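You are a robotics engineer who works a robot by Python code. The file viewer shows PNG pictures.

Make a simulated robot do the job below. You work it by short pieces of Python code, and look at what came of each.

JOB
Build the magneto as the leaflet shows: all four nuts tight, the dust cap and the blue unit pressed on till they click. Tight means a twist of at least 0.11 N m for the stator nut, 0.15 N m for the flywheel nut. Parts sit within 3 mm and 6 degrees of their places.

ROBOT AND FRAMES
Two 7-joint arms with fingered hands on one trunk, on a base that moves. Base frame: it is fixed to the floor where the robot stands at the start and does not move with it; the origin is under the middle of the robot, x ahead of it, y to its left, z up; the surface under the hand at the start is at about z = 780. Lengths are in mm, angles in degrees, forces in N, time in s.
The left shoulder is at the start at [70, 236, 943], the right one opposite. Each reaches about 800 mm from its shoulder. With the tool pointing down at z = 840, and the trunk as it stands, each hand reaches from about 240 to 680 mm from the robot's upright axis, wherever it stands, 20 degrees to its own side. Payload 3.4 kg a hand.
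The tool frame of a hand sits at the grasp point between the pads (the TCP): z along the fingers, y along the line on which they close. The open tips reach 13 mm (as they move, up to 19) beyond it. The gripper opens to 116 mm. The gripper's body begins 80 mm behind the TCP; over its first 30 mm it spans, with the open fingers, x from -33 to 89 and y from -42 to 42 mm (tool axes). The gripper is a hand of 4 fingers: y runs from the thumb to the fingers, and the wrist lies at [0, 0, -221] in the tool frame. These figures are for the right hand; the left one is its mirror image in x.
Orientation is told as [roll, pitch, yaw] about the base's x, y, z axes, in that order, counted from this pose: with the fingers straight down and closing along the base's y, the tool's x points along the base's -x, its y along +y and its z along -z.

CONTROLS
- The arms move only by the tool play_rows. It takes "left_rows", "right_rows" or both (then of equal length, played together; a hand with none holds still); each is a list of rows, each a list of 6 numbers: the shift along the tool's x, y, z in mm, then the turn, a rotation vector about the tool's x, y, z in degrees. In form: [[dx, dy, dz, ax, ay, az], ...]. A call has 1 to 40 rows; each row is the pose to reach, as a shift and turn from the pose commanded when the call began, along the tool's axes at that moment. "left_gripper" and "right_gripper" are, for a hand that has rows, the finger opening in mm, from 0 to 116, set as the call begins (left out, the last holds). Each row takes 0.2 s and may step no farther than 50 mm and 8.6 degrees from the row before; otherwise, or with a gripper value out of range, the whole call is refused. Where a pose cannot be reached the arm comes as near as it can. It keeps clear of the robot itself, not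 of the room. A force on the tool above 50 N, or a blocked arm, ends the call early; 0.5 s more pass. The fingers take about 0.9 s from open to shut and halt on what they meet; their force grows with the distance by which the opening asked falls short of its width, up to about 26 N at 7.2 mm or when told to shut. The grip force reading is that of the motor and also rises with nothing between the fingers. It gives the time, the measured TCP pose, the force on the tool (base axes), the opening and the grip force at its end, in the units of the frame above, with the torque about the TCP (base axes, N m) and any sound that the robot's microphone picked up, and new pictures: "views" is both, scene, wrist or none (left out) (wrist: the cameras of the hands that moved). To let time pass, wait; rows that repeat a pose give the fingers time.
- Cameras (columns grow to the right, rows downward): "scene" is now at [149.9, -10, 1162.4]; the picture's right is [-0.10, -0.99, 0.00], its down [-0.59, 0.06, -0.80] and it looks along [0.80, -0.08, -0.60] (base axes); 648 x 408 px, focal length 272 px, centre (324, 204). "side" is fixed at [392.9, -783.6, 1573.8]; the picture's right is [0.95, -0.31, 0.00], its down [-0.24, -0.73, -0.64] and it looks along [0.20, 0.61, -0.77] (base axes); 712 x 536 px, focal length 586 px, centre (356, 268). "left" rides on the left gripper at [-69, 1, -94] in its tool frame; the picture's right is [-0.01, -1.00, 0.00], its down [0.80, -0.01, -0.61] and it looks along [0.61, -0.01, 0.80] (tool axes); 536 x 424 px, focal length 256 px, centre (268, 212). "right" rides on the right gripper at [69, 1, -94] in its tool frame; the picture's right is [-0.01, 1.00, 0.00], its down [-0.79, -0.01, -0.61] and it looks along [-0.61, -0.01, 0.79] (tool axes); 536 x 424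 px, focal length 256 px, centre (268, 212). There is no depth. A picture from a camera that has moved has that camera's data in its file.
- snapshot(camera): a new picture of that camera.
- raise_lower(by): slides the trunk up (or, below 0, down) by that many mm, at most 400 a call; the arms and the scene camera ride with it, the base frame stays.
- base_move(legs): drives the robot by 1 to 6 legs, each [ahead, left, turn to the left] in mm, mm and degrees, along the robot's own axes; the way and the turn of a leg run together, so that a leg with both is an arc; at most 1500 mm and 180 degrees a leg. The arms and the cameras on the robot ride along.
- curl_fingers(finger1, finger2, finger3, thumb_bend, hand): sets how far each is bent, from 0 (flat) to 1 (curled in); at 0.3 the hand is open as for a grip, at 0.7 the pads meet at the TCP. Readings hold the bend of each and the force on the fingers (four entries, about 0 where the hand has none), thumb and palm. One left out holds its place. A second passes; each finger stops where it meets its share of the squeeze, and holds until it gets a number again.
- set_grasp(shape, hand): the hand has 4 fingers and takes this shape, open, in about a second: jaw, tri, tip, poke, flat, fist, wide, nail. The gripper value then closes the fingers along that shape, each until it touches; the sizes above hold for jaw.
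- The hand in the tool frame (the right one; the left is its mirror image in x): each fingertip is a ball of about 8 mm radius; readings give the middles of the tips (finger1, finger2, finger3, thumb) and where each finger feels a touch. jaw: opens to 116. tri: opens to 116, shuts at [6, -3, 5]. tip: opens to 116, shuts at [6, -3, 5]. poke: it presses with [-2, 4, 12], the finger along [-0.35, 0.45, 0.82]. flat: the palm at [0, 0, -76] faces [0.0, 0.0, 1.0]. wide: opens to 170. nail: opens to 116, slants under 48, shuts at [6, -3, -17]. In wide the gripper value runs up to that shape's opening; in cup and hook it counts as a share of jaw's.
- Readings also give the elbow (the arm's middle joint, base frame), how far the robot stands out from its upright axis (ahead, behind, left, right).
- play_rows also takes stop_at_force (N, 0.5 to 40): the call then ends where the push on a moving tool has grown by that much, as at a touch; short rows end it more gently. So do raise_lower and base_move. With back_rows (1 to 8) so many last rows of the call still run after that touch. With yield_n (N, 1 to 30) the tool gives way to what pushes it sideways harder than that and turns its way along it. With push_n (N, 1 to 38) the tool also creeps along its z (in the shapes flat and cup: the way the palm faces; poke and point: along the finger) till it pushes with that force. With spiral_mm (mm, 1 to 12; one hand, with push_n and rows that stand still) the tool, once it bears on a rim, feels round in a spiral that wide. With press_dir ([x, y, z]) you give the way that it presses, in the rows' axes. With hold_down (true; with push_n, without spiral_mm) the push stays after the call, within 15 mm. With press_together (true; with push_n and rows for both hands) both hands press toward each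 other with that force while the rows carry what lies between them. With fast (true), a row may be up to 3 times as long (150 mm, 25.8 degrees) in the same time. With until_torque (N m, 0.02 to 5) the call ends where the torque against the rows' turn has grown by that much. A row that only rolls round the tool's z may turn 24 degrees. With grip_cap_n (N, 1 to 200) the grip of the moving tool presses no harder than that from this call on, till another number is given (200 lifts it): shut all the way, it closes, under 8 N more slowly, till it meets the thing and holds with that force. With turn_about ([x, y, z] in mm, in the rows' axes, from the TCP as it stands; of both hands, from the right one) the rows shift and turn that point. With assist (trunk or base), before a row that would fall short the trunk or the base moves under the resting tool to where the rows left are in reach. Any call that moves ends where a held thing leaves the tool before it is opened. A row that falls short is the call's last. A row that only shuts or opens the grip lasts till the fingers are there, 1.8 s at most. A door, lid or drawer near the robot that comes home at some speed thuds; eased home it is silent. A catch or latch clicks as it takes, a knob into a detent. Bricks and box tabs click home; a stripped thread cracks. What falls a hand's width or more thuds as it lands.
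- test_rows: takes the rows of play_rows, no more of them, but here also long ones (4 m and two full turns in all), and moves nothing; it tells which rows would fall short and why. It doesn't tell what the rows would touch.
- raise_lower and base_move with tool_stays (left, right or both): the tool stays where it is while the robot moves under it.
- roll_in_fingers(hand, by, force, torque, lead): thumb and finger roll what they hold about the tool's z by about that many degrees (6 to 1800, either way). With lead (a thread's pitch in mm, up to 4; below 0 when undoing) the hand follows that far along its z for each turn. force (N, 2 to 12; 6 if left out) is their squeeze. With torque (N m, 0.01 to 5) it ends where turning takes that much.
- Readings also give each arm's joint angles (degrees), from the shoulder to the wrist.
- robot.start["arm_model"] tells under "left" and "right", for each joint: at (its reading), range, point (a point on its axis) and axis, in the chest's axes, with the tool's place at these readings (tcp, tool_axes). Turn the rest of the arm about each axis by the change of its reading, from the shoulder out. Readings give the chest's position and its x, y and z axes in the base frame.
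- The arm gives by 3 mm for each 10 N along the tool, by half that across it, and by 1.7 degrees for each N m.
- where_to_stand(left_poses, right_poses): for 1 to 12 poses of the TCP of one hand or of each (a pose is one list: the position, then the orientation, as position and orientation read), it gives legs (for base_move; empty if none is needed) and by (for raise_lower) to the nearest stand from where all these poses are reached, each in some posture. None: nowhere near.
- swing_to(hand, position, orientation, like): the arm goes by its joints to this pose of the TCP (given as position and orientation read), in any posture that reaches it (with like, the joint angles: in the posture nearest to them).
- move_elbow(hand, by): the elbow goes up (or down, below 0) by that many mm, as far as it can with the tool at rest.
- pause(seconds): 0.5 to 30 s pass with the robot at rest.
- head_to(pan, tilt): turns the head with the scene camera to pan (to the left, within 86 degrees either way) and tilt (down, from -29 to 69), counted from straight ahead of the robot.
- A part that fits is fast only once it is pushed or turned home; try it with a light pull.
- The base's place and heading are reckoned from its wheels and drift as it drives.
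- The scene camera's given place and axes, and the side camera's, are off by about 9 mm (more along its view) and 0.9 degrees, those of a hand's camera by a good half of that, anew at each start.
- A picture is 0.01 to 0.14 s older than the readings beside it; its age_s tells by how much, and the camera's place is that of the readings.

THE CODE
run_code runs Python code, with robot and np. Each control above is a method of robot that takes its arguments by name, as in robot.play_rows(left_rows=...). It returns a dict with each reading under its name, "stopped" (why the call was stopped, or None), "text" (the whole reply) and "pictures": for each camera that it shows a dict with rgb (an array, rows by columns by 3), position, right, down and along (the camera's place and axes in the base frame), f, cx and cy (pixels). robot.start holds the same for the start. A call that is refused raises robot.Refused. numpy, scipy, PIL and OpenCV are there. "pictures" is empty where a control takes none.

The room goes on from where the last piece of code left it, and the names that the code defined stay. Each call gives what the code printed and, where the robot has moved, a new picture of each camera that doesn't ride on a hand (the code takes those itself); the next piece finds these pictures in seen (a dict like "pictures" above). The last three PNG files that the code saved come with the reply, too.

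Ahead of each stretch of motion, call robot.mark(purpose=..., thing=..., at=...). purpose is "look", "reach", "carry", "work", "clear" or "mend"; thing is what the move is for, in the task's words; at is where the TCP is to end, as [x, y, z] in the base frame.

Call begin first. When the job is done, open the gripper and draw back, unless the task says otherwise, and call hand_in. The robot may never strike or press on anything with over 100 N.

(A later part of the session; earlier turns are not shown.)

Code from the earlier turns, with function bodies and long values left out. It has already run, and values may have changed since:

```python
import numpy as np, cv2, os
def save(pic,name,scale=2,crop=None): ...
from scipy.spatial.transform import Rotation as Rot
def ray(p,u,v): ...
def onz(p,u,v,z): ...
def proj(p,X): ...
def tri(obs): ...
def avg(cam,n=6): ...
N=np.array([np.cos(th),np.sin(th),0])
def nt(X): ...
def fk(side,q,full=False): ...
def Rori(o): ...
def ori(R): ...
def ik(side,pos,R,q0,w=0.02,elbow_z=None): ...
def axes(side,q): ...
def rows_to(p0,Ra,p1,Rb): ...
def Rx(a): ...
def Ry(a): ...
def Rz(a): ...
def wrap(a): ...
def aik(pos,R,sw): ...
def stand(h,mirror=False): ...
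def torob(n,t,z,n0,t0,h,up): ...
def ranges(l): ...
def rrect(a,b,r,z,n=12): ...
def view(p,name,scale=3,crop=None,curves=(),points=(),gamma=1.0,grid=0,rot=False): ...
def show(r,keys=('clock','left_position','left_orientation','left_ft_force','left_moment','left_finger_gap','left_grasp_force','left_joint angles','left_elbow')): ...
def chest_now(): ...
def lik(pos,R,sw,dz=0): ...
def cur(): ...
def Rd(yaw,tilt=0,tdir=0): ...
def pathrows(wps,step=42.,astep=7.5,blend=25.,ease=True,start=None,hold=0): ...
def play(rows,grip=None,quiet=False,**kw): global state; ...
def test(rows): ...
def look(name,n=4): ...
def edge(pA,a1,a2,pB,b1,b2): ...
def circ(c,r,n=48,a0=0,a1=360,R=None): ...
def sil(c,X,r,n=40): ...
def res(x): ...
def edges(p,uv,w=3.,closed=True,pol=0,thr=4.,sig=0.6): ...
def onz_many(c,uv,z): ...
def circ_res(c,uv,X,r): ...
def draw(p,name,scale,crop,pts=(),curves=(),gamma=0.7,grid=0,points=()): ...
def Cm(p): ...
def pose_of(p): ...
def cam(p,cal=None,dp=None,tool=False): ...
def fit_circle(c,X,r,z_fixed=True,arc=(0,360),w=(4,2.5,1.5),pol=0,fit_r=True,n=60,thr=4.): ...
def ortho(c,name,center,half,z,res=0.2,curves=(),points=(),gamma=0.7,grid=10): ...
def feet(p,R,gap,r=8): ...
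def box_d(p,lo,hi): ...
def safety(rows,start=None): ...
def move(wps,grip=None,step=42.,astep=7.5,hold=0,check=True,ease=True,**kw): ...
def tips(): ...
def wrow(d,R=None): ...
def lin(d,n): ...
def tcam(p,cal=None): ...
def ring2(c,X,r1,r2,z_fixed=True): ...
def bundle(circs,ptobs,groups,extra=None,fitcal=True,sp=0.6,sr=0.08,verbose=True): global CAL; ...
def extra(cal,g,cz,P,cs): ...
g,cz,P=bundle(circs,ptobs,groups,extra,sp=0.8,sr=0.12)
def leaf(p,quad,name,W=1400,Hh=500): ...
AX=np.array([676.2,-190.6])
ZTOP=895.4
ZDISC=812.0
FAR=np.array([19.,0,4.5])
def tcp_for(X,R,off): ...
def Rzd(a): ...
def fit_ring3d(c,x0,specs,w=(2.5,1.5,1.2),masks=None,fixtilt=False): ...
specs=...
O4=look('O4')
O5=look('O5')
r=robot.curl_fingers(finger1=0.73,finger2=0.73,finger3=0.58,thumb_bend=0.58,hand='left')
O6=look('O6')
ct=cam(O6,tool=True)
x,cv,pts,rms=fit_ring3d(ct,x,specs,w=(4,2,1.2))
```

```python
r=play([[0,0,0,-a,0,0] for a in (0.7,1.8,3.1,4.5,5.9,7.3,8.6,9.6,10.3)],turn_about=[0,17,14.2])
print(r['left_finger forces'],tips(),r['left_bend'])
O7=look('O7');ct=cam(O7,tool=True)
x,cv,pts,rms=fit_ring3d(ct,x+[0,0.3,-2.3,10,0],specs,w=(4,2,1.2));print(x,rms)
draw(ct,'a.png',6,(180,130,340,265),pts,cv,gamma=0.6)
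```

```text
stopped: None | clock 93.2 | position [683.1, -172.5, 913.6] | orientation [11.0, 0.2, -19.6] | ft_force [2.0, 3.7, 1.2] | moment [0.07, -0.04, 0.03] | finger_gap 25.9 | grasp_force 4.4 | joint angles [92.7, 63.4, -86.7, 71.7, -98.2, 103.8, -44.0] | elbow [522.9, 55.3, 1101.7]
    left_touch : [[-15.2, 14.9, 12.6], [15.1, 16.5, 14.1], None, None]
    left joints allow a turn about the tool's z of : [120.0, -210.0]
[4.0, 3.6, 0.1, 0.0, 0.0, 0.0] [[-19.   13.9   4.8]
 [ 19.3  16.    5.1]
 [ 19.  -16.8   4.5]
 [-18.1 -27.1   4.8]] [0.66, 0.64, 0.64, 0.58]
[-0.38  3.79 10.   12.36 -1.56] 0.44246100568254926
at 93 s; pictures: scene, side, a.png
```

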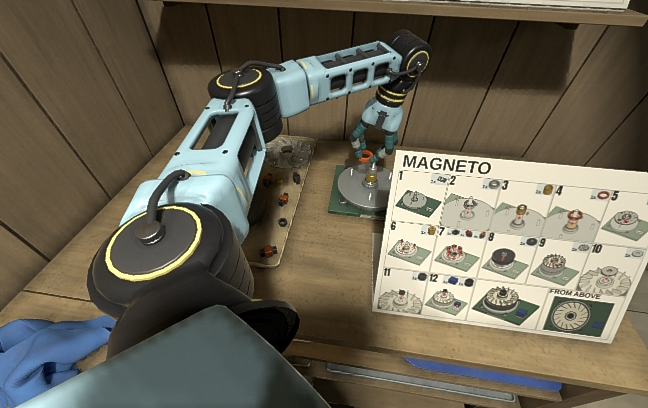

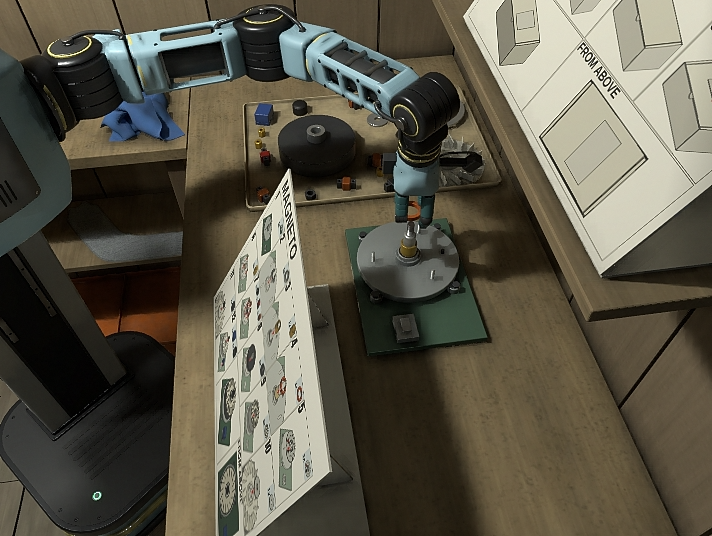

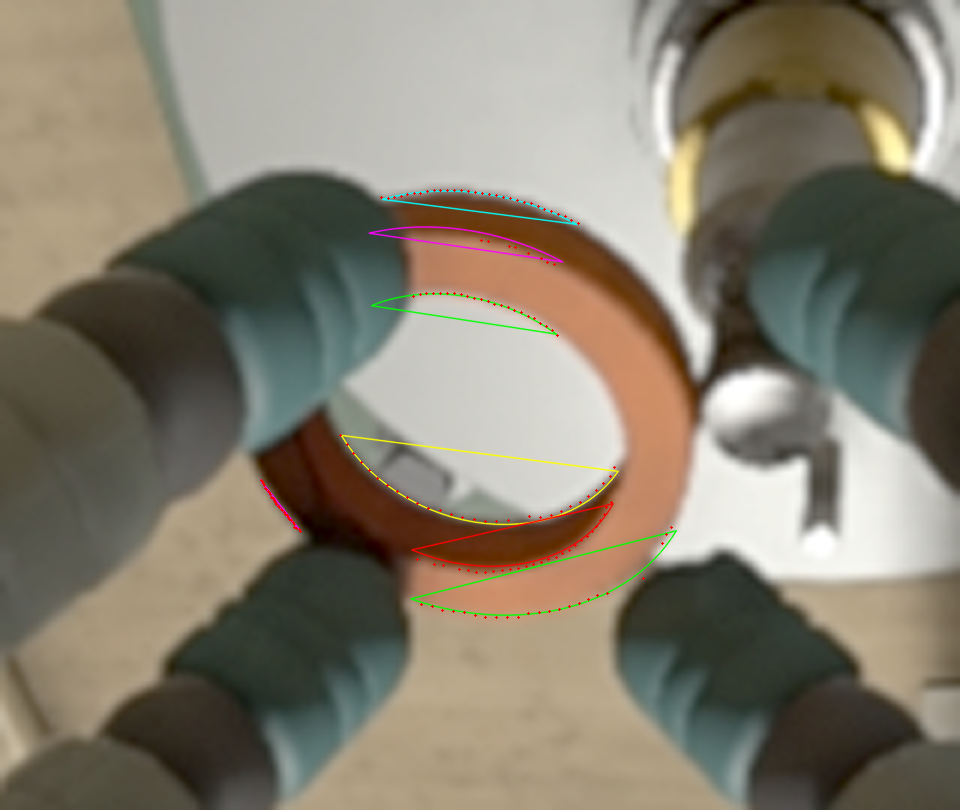

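```python
r=robot.curl_fingers(finger1=0.73,finger2=0.73,finger3=0.76,thumb_bend=0.76,hand='left');state=r;show(r)
print(r['left_finger forces'],tips(),r['left_bend'])
O8=look('O8');ct=cam(O8,tool=True)
x,cv,pts,rms=fit_ring3d(ct,x,specs,w=(4,2,1.2));print(x,rms)
draw(ct,'a.png',6,(180,130,340,265),pts,cv,gamma=0.6)
```

```text
stopped: None | clock 94.5 | position [682.3, -173.7, 911.2] | orientation [11.0, 0.2, -19.7] | ft_force [-0.6, 0.8, -0.1] | moment [0.0, -0.01, 0.0] | finger_gap 7.9 | grasp_force 4.4 | joint angles [92.7, 63.3, -86.7, 71.7, -98.2, 103.7, -44.0] | elbow [522.9, 55.3, 1101.7]
    left_mean force : [0.71, 0.99, 0.21]
    left_touch : [[-14.9, 18.7, 14.4], [15.3, 20.9, 14.1], [13.3, -6.7, 10.3], [-14.0, -4.3, 11.6]]
    right_mean force : [-0.06, 0.02, 0.19]
[2.5, 2.7, 0.4, 0.0, 3.2, 0.0] [[-19.3  18.2   6.1]
 [ 18.8  19.8   5. ]
 [ 18.9  -7.3   2. ]
 [-19.5  -4.6   1.9]] [0.63, 0.62, 0.71, 0.75]
[ 0.1   6.43 11.5  23.73 -2.69] 0.5020852824861306
at 95 s; pictures: scene, side, a.png
```

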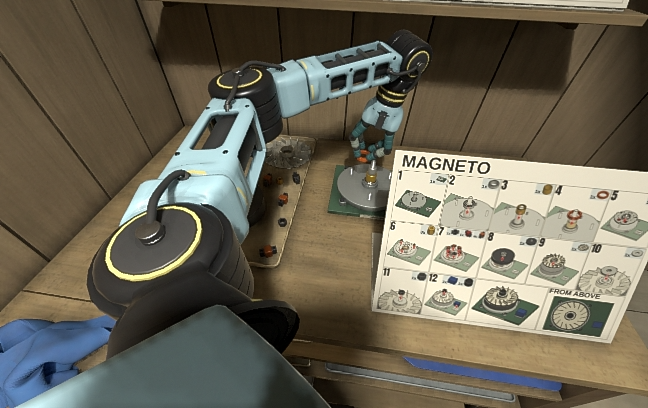

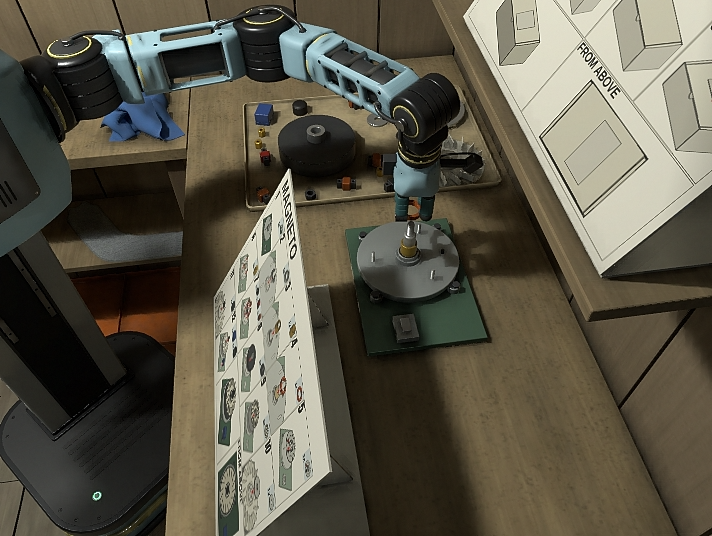

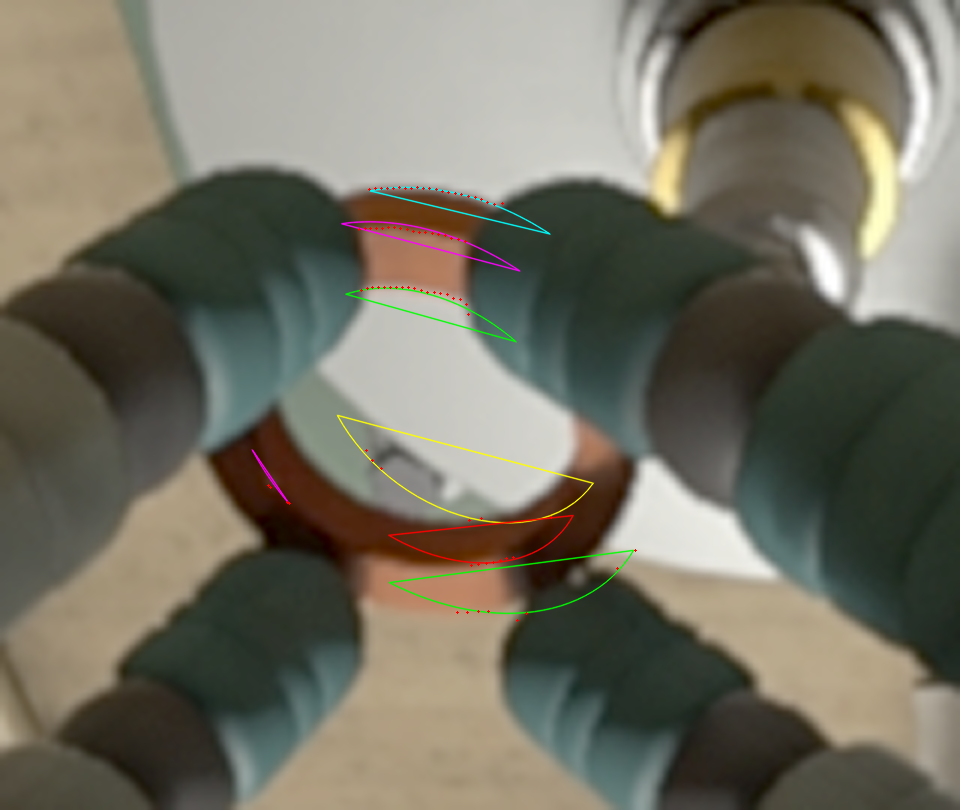

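```python
x,cv,pts,rms=fit_ring3d(ct,[0,8,12,8,-1.5],specs,w=(2,1.5,1.2));print(x,rms)
c=cam(O8);Xr=c['tcp']+c['R']@x[:3];print(Xr)
d=np.r_[AX-Xr[:2],0];print(d)
robot.mark(purpose='mend',thing='orange ring',at=(cur()[0]+d+[0,0,-14]).tolist())
rows=[wrow([0,0.5,1.5]),wrow([0,1,4]),wrow([0,1,7])]+[wrow(d*f+[0,0,9]) for f in (0.08,0.25,0.45,0.65,0.85,1.0)]+[wrow(d+[0,0,z]) for z in (7,3,-2,-7,-11)]
r=play(rows,stop_at_force=3)
print(r['left_finger forces'],tips())
O9=look('O9');ct=cam(O9,tool=True);c=cam(O9)
x2,cv,pts,rms=fit_ring3d(ct,x,specs,w=(2,1.5,1.2));print(x2,rms,c['tcp']+c['R']@x2[:3])
Xt,rt,e,rms=fit_circle(c,[*AX,ZTOP],5.2,w=(4,1.5),pol=-1,n=60);print('top',Xt,rt,rms)
draw(ct,'a.png',6,(180,110,340,265),pts,cv,gamma=0.6)
```

```text
[ 0.46  7.9  12.07  9.83  0.55] 0.2992936934011834
[ 685.24 -164.4   901.14]
[ -9.04 -26.2    0.  ]
stopped: stopped in row 3 (left hand): the held thing left the tool; the commanded pose is now the measured one | clock 95.5 | position [681.0, -173.7, 912.9] | orientation [11.0, 0.2, -19.7] | ft_force [0.0, 0.4, 0.0] | moment [0.0, -0.03, -0.02] | finger_gap 1.3 | grasp_force 0.0 | joint angles [92.8, 63.5, -86.6, 71.9, -98.2, 103.9, -44.0] | elbow [523.1, 56.4, 1099.3]
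    left joints allow a turn about the tool's z of : [120.0, -210.0]
    stopped in row 3 (left hand) : the held thing left the tool; the commanded pose is now the measured one
[0.1, 0.0, 0.1, 0.0, 0.1, 0.1] [[-18.8  16.3   6.3]
 [ 18.7  20.5   3.3]
 [ 18.9  -7.3   2. ]
 [-18.1   1.3   0.9]]
[ 2.05  7.24 14.49 13.38  0.81] 0.5397797329969448 [ 682.33 -163.79  899.69]
top [ 676.2 -190.6  895.4] 5.2 9
at 95 s; pictures: scene, side, a.png
```

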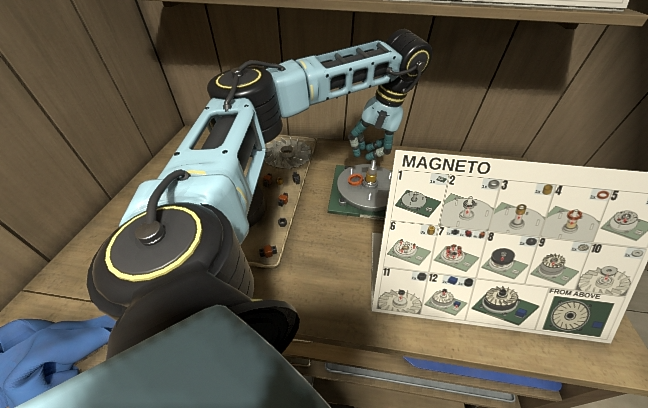

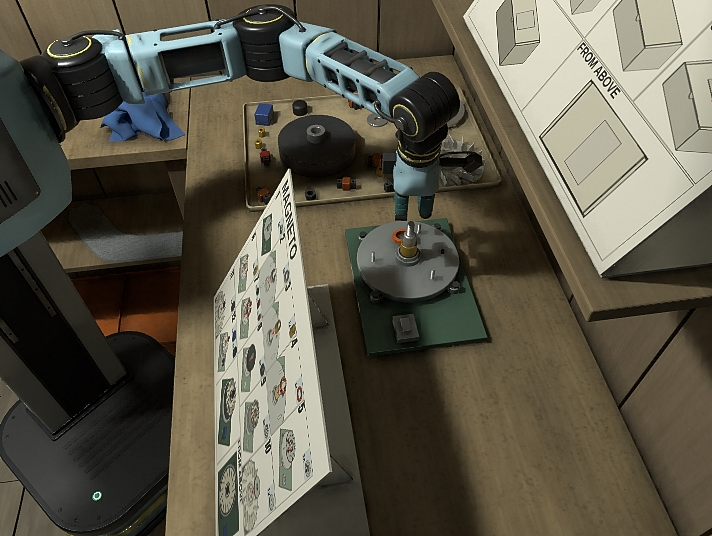

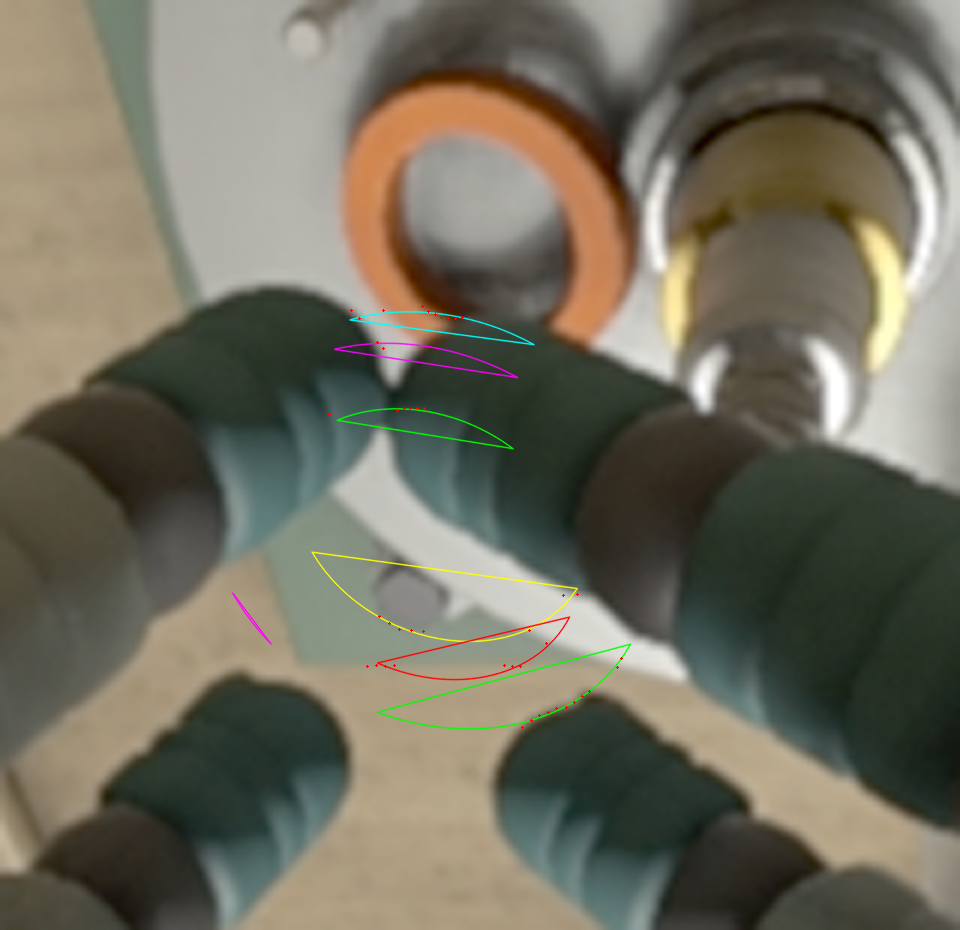

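```python
c=cam(O9);X0_=onz(c,180+485/6,110+228/6,818);print(X0_)
sp2=[(14.1,0,-130,120,0),(20,0,-135,135,0)]
x,cv,pts,rms=fit_ring3d(c,[*X0_,0,0],sp2,w=(3,2,1.2));print(x,rms,np.linalg.norm(x[:2]-AX))
draw(c,'a.png',8,(220,100,340,200),pts,cv,gamma=0.6)
D4=avg('side',6);S4=avg('scene',6)
view(D4,'b.png',14,(375,210,435,275));view(S4,'c.png',18,(340,160,390,200))
```

```text
[ 681.22 -151.43  818.  ]
[ 683.37 -154.35  829.75  -15.24    0.18] 0.672189659644905 36.951867688044636
at 95 s; pictures: a.png, b.png, c.png
```

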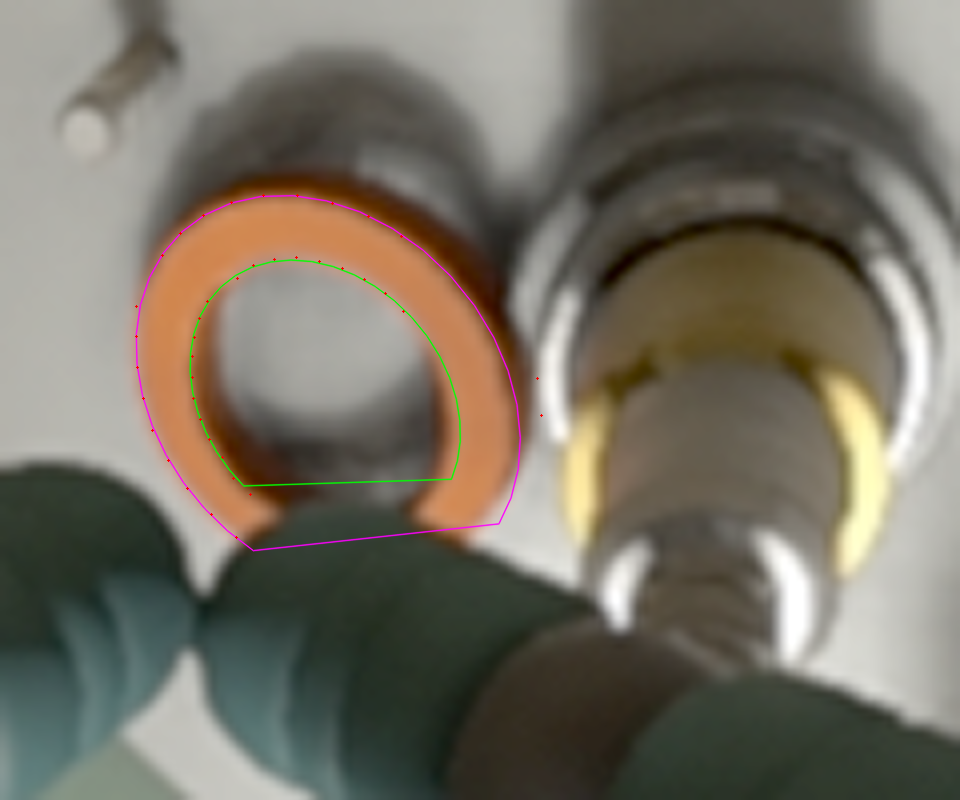

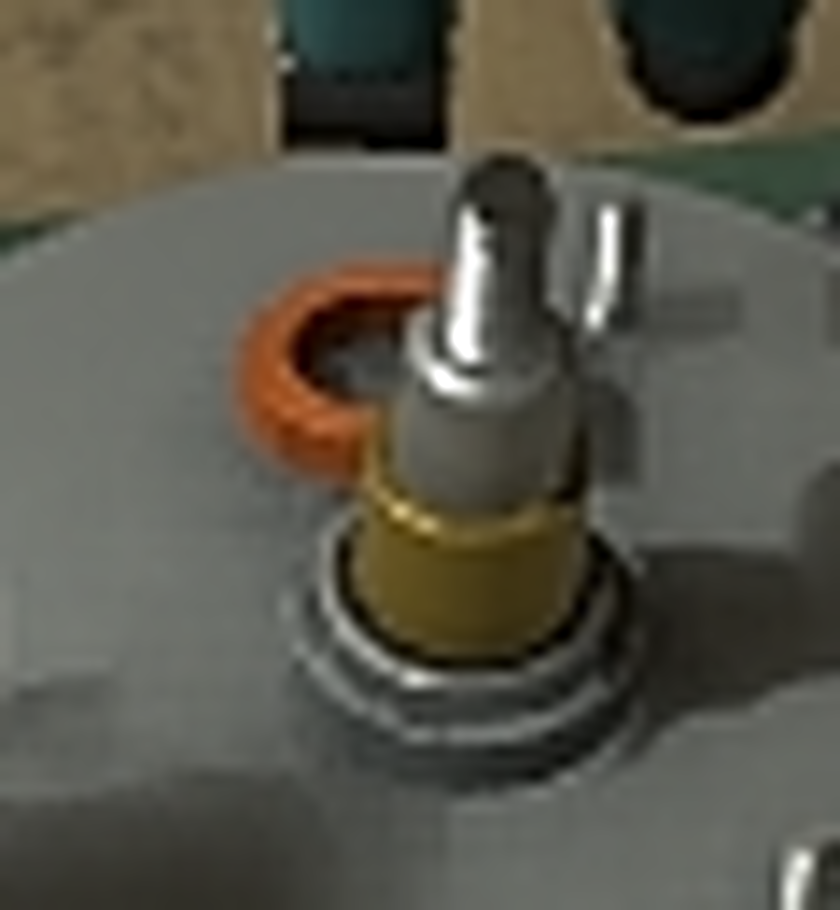

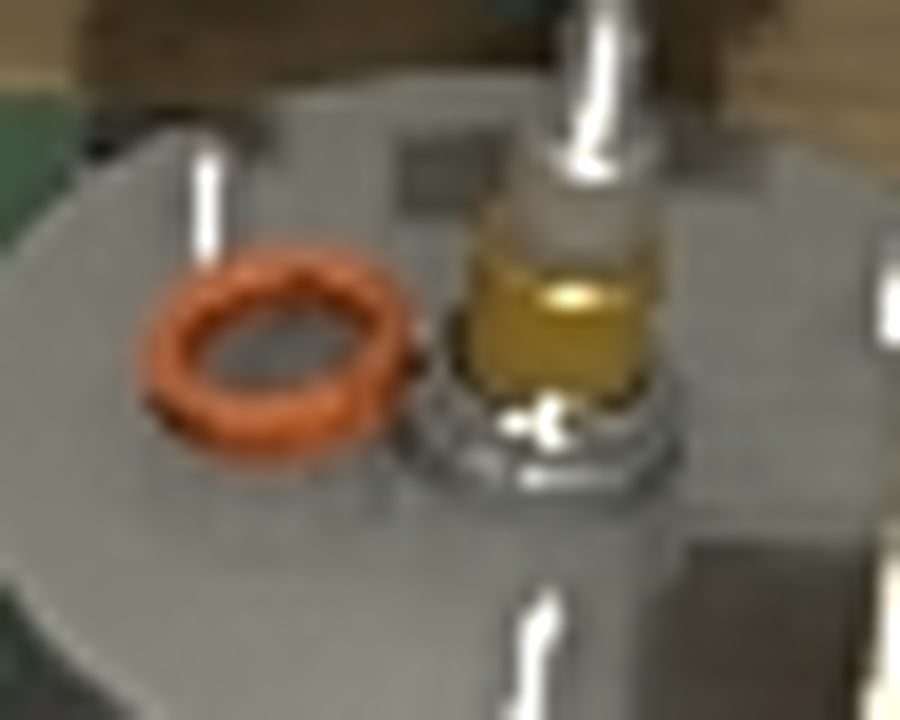

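```python
rg=np.array([682.6,-153,821.5]);Rr_=Rd(80)
robot.mark(purpose='mend',thing='orange ring',at=tcp_for(rg,Rr_,FAR).tolist())
r=move([((684,-150,917),Rd(0),15),(tcp_for(rg+[2,10,85],Rr_,FAR),Rd(45)),(tcp_for(rg+[0,0,28],Rr_,FAR),Rr_)],grip=48,grip_cap_n=9)
print(tips())
Q1=look('Q1');c=cam(Q1)
sp2=[(14.1,0,0,360,0),(20,0,0,360,0)]
print(tri([(c,*proj(c,[682.6,-153,824])),(cam(O9),180+485/6,110+228/6)]))
view(c,'a.png',5,(160,120,370,300),[circ([682.6,-153,824],20,R=Rot.from_rotvec(np.radians(-14)*N).as_matrix())],gamma=0.7,grid=10)
```

```text
stopped: None | clock 99.0 | position [686.3, -135.0, 854.7] | orientation [-0.1, 0.1, 80.0] | ft_force [-0.3, -0.3, -1.3] | moment [-0.01, 0.0, 0.02] | finger_gap 47.8 | grasp_force 0.1 | joint angles [81.5, 77.2, -82.4, 80.3, -91.7, 88.7, 51.6] | elbow [514.2, 122.5, 1086.2]
    left joints allow a turn about the tool's z of : [220.0, -120.0]
[[-18.6  31.9   4.7]
 [ 19.3  31.4   3.7]
 [ 18.3 -31.9   3.2]
 [-18.5 -31.9   4. ]]
(array([ 682.79, -153.32,  823.42]), array([0.27, 0.27]))
at 99 s; pictures: scene, side, a.png
```

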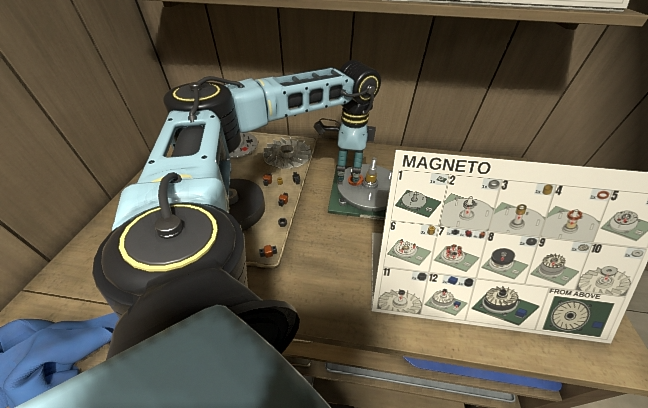

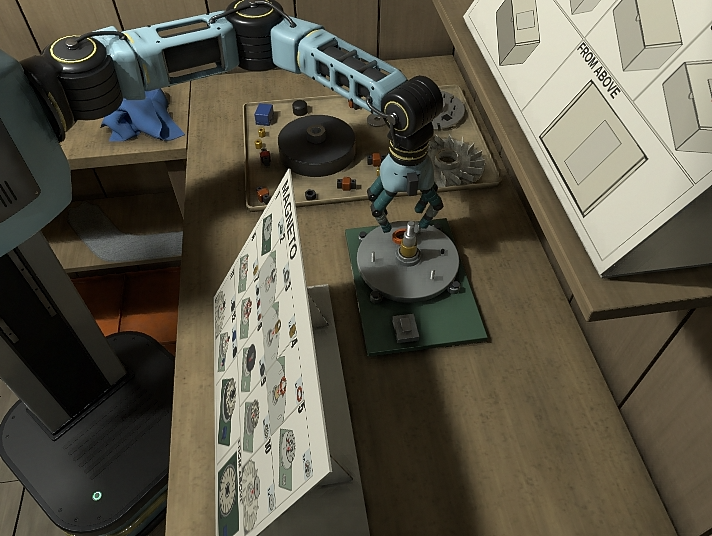

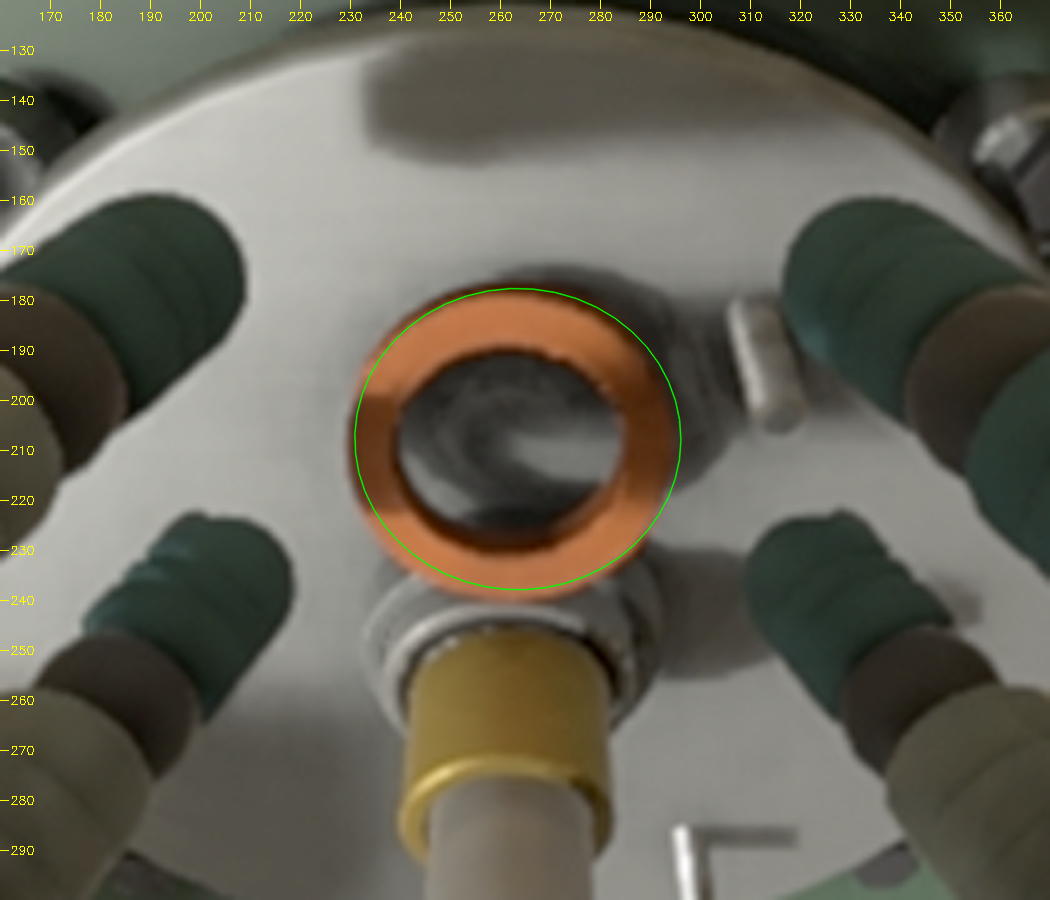

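```python
c=cam(Q1)
x,cv,pts,rms=fit_ring3d(c,[682,-154,824,-14,2.5],sp2,w=(3,2,1.2));print(x,rms)
x9,cv9,pts9,rms=fit_ring3d(cam(O9),[682,-154,824,-14,2.5],[(14.1,0,-130,120,0),(20,0,-135,135,0)],w=(2,1.2));print(x9,rms)
Xr,res_=tri([(c,*proj(c,x[:3])),(cam(O9),*proj(cam(O9),x9[:3]))]);print(Xr,res_)
print('stud',onz(c,315.8,202,835.1),P['sL'])
X2,r2,e2,rms=fit_circle(c,[*AX,ZDISC],86.6,w=(4,2,1.5),pol=-1,n=160);print('disc',X2,r2,rms,len(e2))
rg=np.r_[onz(c,*proj(c,x[:3]),823.8)[:2],821];print(rg)
d=tcp_for(rg,Rr_,FAR)-c['tcp'];print(d)
r=play([wrow(np.r_[d[:2]*min(1,(i+1)/2),d[2]*f]) for i,f in enumerate((0.15,0.35,0.55,0.7,0.82,0.9,0.96,1.0,1.04))],stop_at_force=3)
Q2=look('Q2');c=cam(Q2)
x,cv,pts,rms=fit_ring3d(c,x,sp2,w=(3,2,1.2));print(x,rms,c['R'].T@(x[:3]-c['tcp']),tips())
draw(c,'a.png',5,(160,140,370,300),pts,cv+[sil(c,c['tcp']+c['R']@t,8) for t in Q2['tips']],gamma=0.7,grid=10)
```

```text
[ 681.49 -153.19  825.22  -14.39    1.52] 0.3079241992087439
[ 682.07 -153.38  822.67   -0.24   -4.06] 0.4328106352587837
[ 681.9  -153.89  823.98] [0.59 0.59]
stud [ 713.19 -144.95  835.1 ] [ 715.02 -144.18  835.09]
disc [ 674.45 -193.01  812.  ] 87.2654213014002 0.26620978116939026 71
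[ 681.29 -154.24  821.  ]
[ -1.57  -0.66 -28.52]
stopped: stopped in row 9 (left hand): the force on the tool changed by as much as was asked; the commanded pose now lies on the row's line, as far along as the tool got | clock 101.5 | position [684.6, -134.6, 827.7] | orientation [0.0, 0.0, 80.0] | ft_force [0.4, 0.5, 0.6] | moment [0.0, -0.03, 0.0] | finger_gap 48.3 | grasp_force 0.1 | joint angles [78.4, 76.8, -83.3, 80.2, -91.8, 84.9, 51.9] | elbow [512.4, 121.4, 1075.5]
    left joints allow a turn about the tool's z of : [220.0, -120.0]
    stopped in row 9 (left hand) : the force on the tool changed by as much as was asked; the commanded pose now lies on the row's line, as far along as the tool got
[ 682.28 -151.49  826.49  -12.65    1.75] 0.38948722347783465 [16.82 -0.67  0.93] [[-18.9  31.5   3.2]
 [ 19.3  31.4   3.7]
 [ 18.3 -31.9   3.2]
 [-18.5 -31.9   4. ]]
at 101 s; pictures: scene, side, a.png
```

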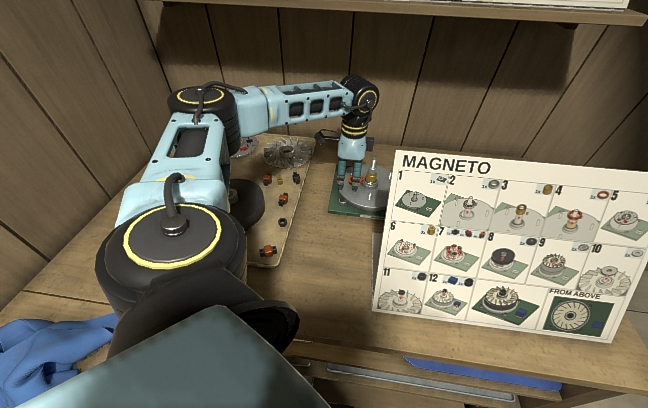

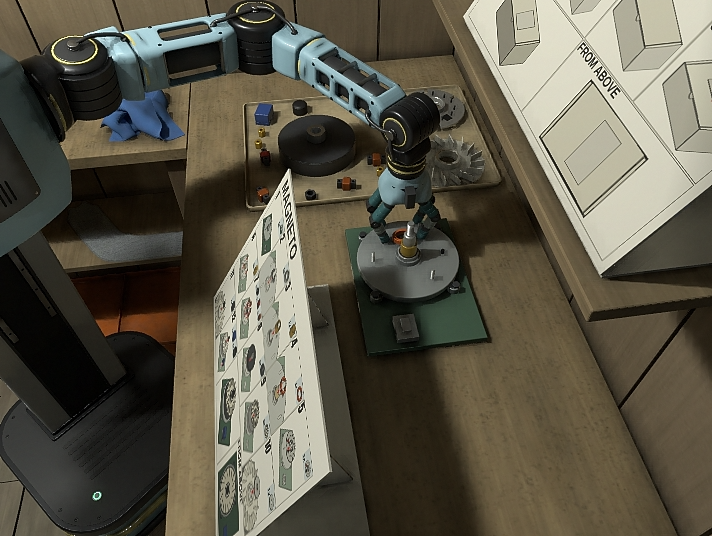

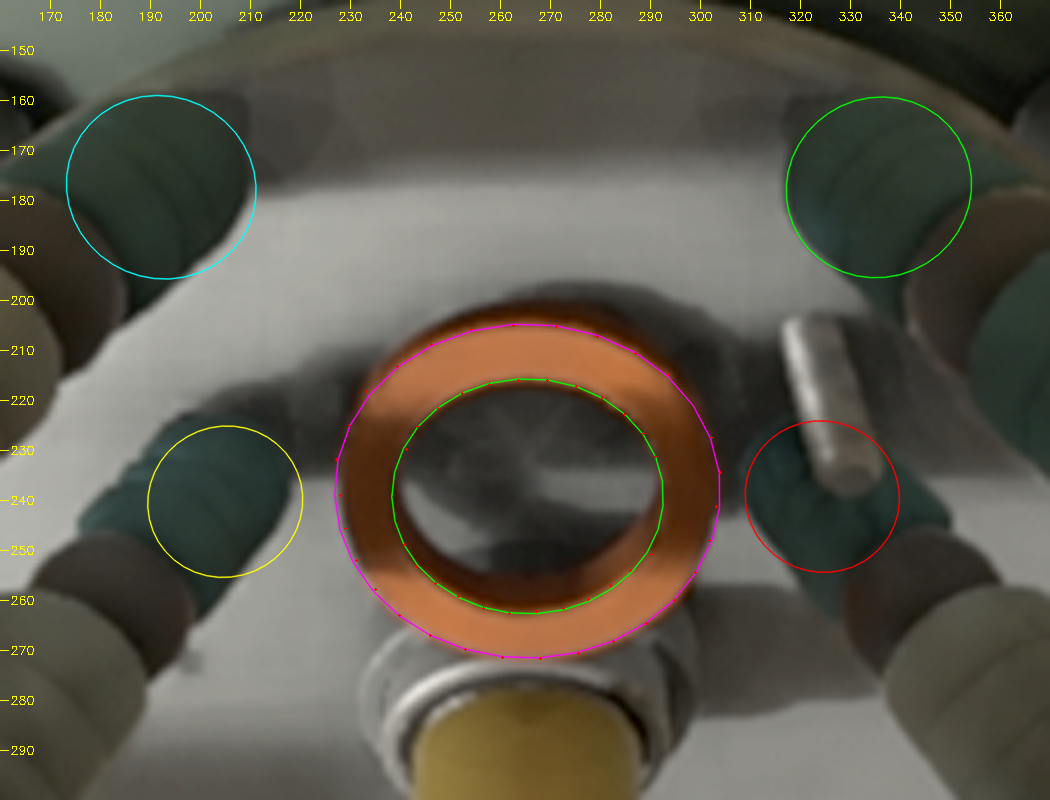

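```python
r=play([[0]*6]*3,grip=24,grip_cap_n=7,push_n=3);print(r['left_finger forces'],tips())
r=play([wrow([0,0.5,4]),wrow([0,1,10]),wrow([0.3,2,18]),wrow([0.4,2.5,24])]);print(r['left_finger forces'],tips())
Q3=look('Q3');ct=cam(Q3,tool=True)
x,cv,pts,rms=fit_ring3d(ct,[18,0,2,0,14],sp2,w=(4,2,1.2));print(x,rms)
draw(ct,'a.png',5,(160,140,370,300),pts,cv,gamma=0.7,grid=10)
```

```text
stopped: None | clock 107.0 | position [684.6, -134.4, 827.6] | orientation [0.0, 0.0, 80.0] | ft_force [0.1, 0.2, 2.6] | moment [-0.06, -0.01, 0.01] | finger_gap 30.2 | grasp_force 6.7 | joint angles [78.4, 76.8, -83.3, 80.2, -91.8, 84.8, 51.8] | elbow [512.4, 121.4, 1075.5]
    left_mean force : [0.48, 0.51, 2.32]
    left_touch : [None, [18.5, 21.5, 4.5], [17.9, -20.8, 6.4], None]
    right_mean force : [-0.27, 0.01, 0.06]
    left joints allow a turn about the tool's z of : [220.0, -120.0]
[0.1, 7.4, 7.7, 0.0, 0.1, 0.0] [[-18.7  14.1   1.8]
 [ 19.6  25.3   3.7]
 [ 18.2 -26.    4.5]
 [-17.7 -18.1   3.3]]
stopped: None | clock 108.7 | position [684.2, -131.0, 850.2] | orientation [0.0, 0.0, 80.0] | ft_force [-0.5, 0.0, -0.4] | moment [-0.01, 0.07, -0.01] | finger_gap 30.1 | grasp_force 6.7 | joint angles [80.3, 77.7, -81.6, 81.0, -91.9, 88.3, 51.7] | elbow [514.0, 122.9, 1080.8]
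    left_touch : [None, [18.6, 19.5, 4.5], [17.8, -20.8, 4.4], None]
    left joints allow a turn about the tool's z of : [220.0, -120.0]
[0.0, 6.5, 6.2, 0.0, 0.1, 0.0] [[-18.7  14.1   1.8]
 [ 19.6  25.3   3.7]
 [ 18.2 -26.    4.5]
 [-17.7 -18.1   3.3]]
[17.89  0.38  2.12  0.85 14.73] 0.35093317140396896
at 111 s; pictures: scene, side, a.png
```

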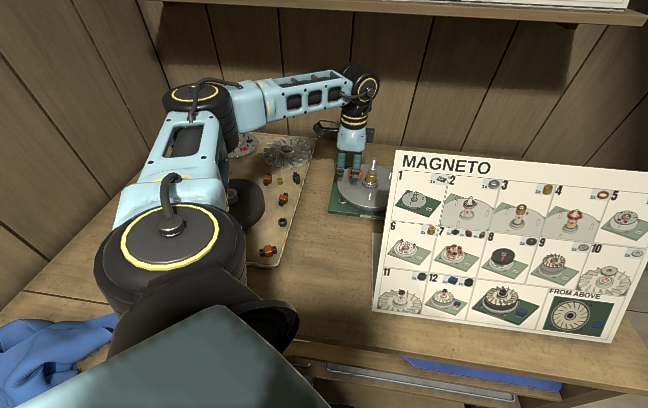

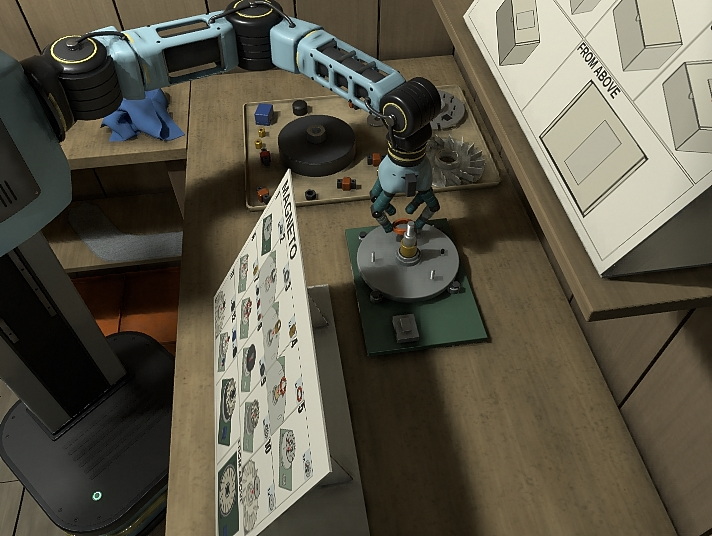

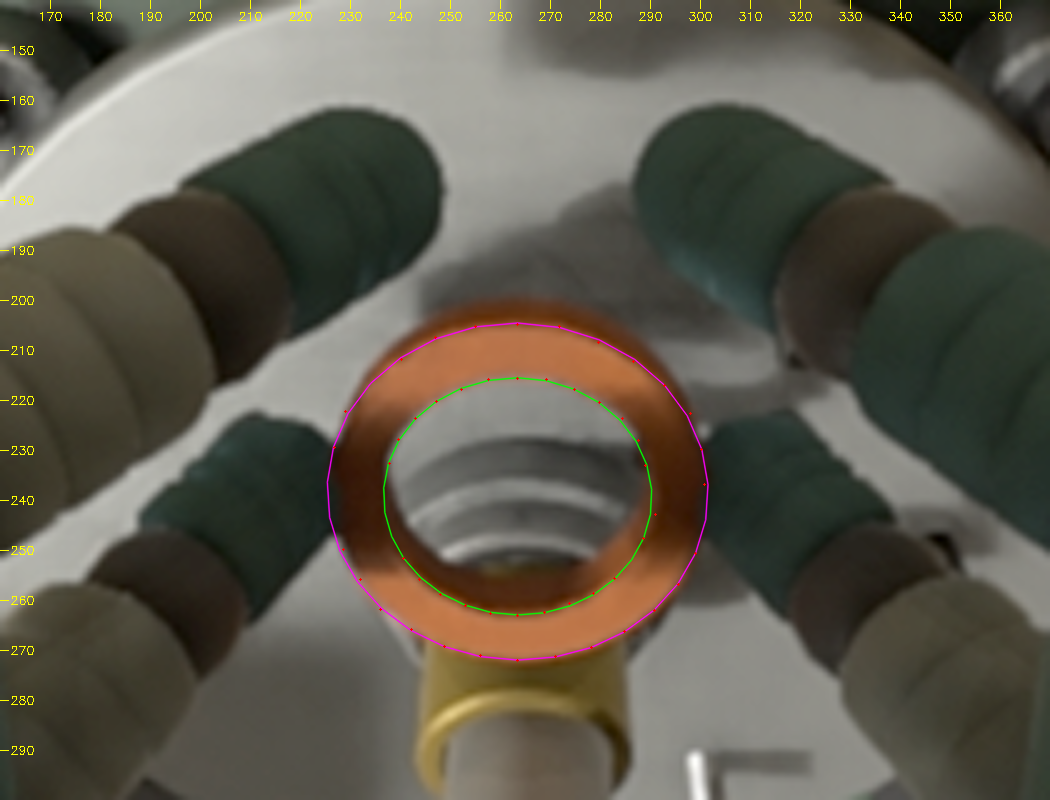

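```python
Rr=Rot.from_rotvec(np.radians([x[3],x[4],0])).as_matrix();offr=x[:3].copy()
Rh=Rd(80)@Rr.T
robot.mark(purpose='carry',thing='orange ring',at=tcp_for([*AX,835],Rh,offr).tolist())
r=move([(tcp_for([682,-150,914],Rh,offr),Rh,20),(tcp_for([AX[0]-0.8,AX[1]-1,914],Rh,offr),Rh,14),(tcp_for([AX[0]-0.8,AX[1]-1,897],Rh,offr),Rh,9)],astep=5)
Q4=look('Q4');ct=cam(Q4,tool=True);c=cam(Q4)
x4,cv,pts,rms=fit_ring3d(ct,x,sp2,w=(3,2,1.2));Xr=c['tcp']+c['R']@x4[:3];print(x4,rms,Xr)
Xt,rt,e,rms=fit_circle(c,[*AX,ZTOP],5.2,w=(5,1.5),pol=0,n=60);print('top',Xt,rt,rms,len(e),Xt-Xr)
view(c,'a.png',5,(160,140,370,300),[circ(Xr,14.1),circ(Xt,rt)],gamma=0.7,grid=10)
```

```text
stopped: None | clock 114.5 | position [679.1, -176.5, 905.2] | orientation [0.8, -14.8, 79.9] | ft_force [0.1, -0.8, 0.2] | moment [-0.02, 0.01, -0.02] | finger_gap 30.1 | grasp_force 6.7 | joint angles [87.9, 58.8, -81.1, 66.3, -101.9, 108.6, 54.1] | elbow [521.0, 33.2, 1091.0]
    left_touch : [None, [18.6, 19.5, 4.0], [16.4, -19.1, 4.6], None]
    left joints allow a turn about the tool's z of : [220.0, -120.0]
[17.92  0.69  2.27  2.92 12.46] 0.3693416250774202 [ 675.02 -193.41  898.05]
top [ 675.03 -190.71  895.4 ] 6.054526179607595 0.291404775209669 35 [ 0.01  2.7  -2.65]
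at 117 s; pictures: scene, side, a.png
```

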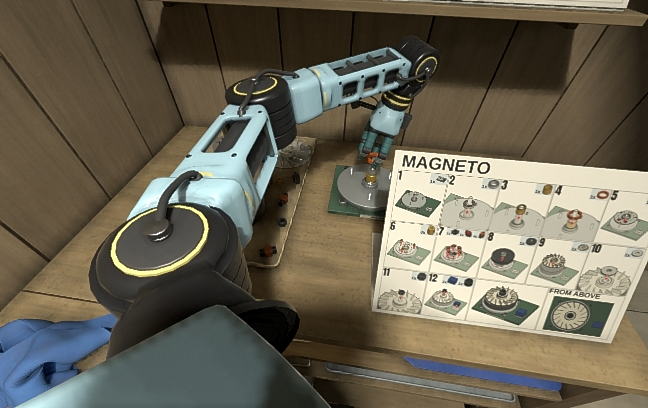

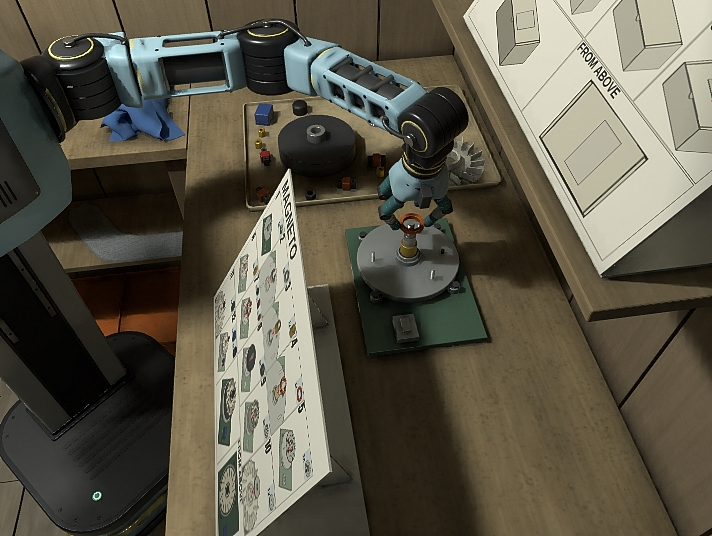

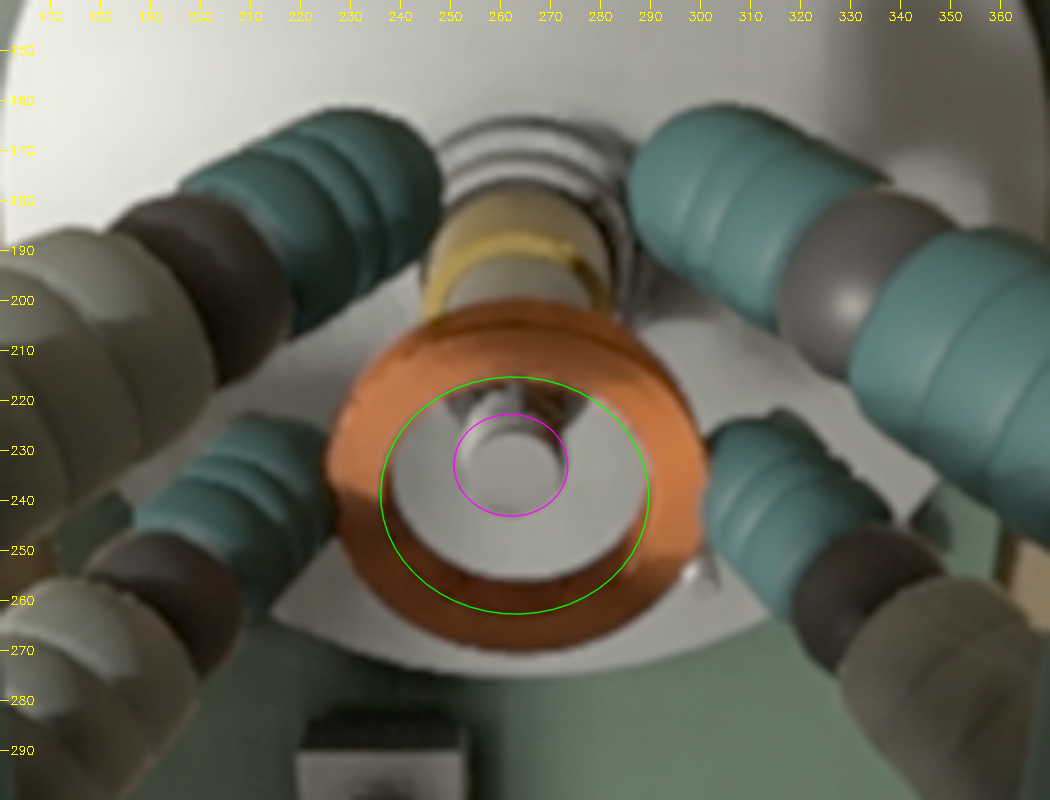

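```python
d=np.array([0.2,1.8,0])
r=play([wrow(d*min(1,(i+1)/2)+[0,0,-z]) for i,z in enumerate((4,11,19,27,34,39,41))],stop_at_force=3)
Q5=look('Q5');ct=cam(Q5,tool=True);c=cam(Q5)
x5,cv,pts,rms=fit_ring3d(ct,x,[(14.1,0,0,360,0),(20,0,0,360,0)],w=(3,2,1.2));Xr=c['tcp']+c['R']@x[:3];print(x5,rms,Xr)
Xs,rs,e,rms=fit_circle(c,[*AX,849],13.2,w=(4,1.5),pol=0,n=60);print('spacer',Xs,rs,rms,len(e),Xs-Xr)
X2,r2,e2,rms=fit_circle(c,[*AX,ZDISC],86.6,w=(5,2,1.5),pol=-1,n=160);print('disc',X2,r2,rms,len(e2))
view(c,'a.png',5,(160,140,370,350),[circ(Xr,14.1),circ([*AX,849],13.2),circ([*AX,ZTOP],5.2)],gamma=0.7,grid=10)
```

```text
stopped: None | clock 120.9 | position [680.0, -173.8, 863.5] | orientation [0.9, -14.8, 79.9] | ft_force [0.2, 0.0, 1.9] | moment [-0.03, 0.03, 0.01] | finger_gap 30.1 | grasp_force 7.0 | joint angles [83.3, 59.3, -81.9, 66.5, -101.9, 103.3, 54.6] | elbow [517.0, 37.2, 1075.2]
    left_touch : [None, [19.4, 20.3, 3.8], [17.3, -20.2, 4.9], None]
    left joints allow a turn about the tool's z of : [220.0, -120.0]
[17.5   0.13  2.14  1.75 14.73] 0.4050132394705801 [ 676.6  -190.93  856.65]
spacer [ 676.21 -193.17  849.  ] 13.62091557980682 0.34492820567901405 27 [-0.38 -2.24 -7.65]
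disc [ 675.8  -191.18  812.  ] 86.79396542394187 0.37131645579444456 110
at 123 s; pictures: scene, side, a.png
```

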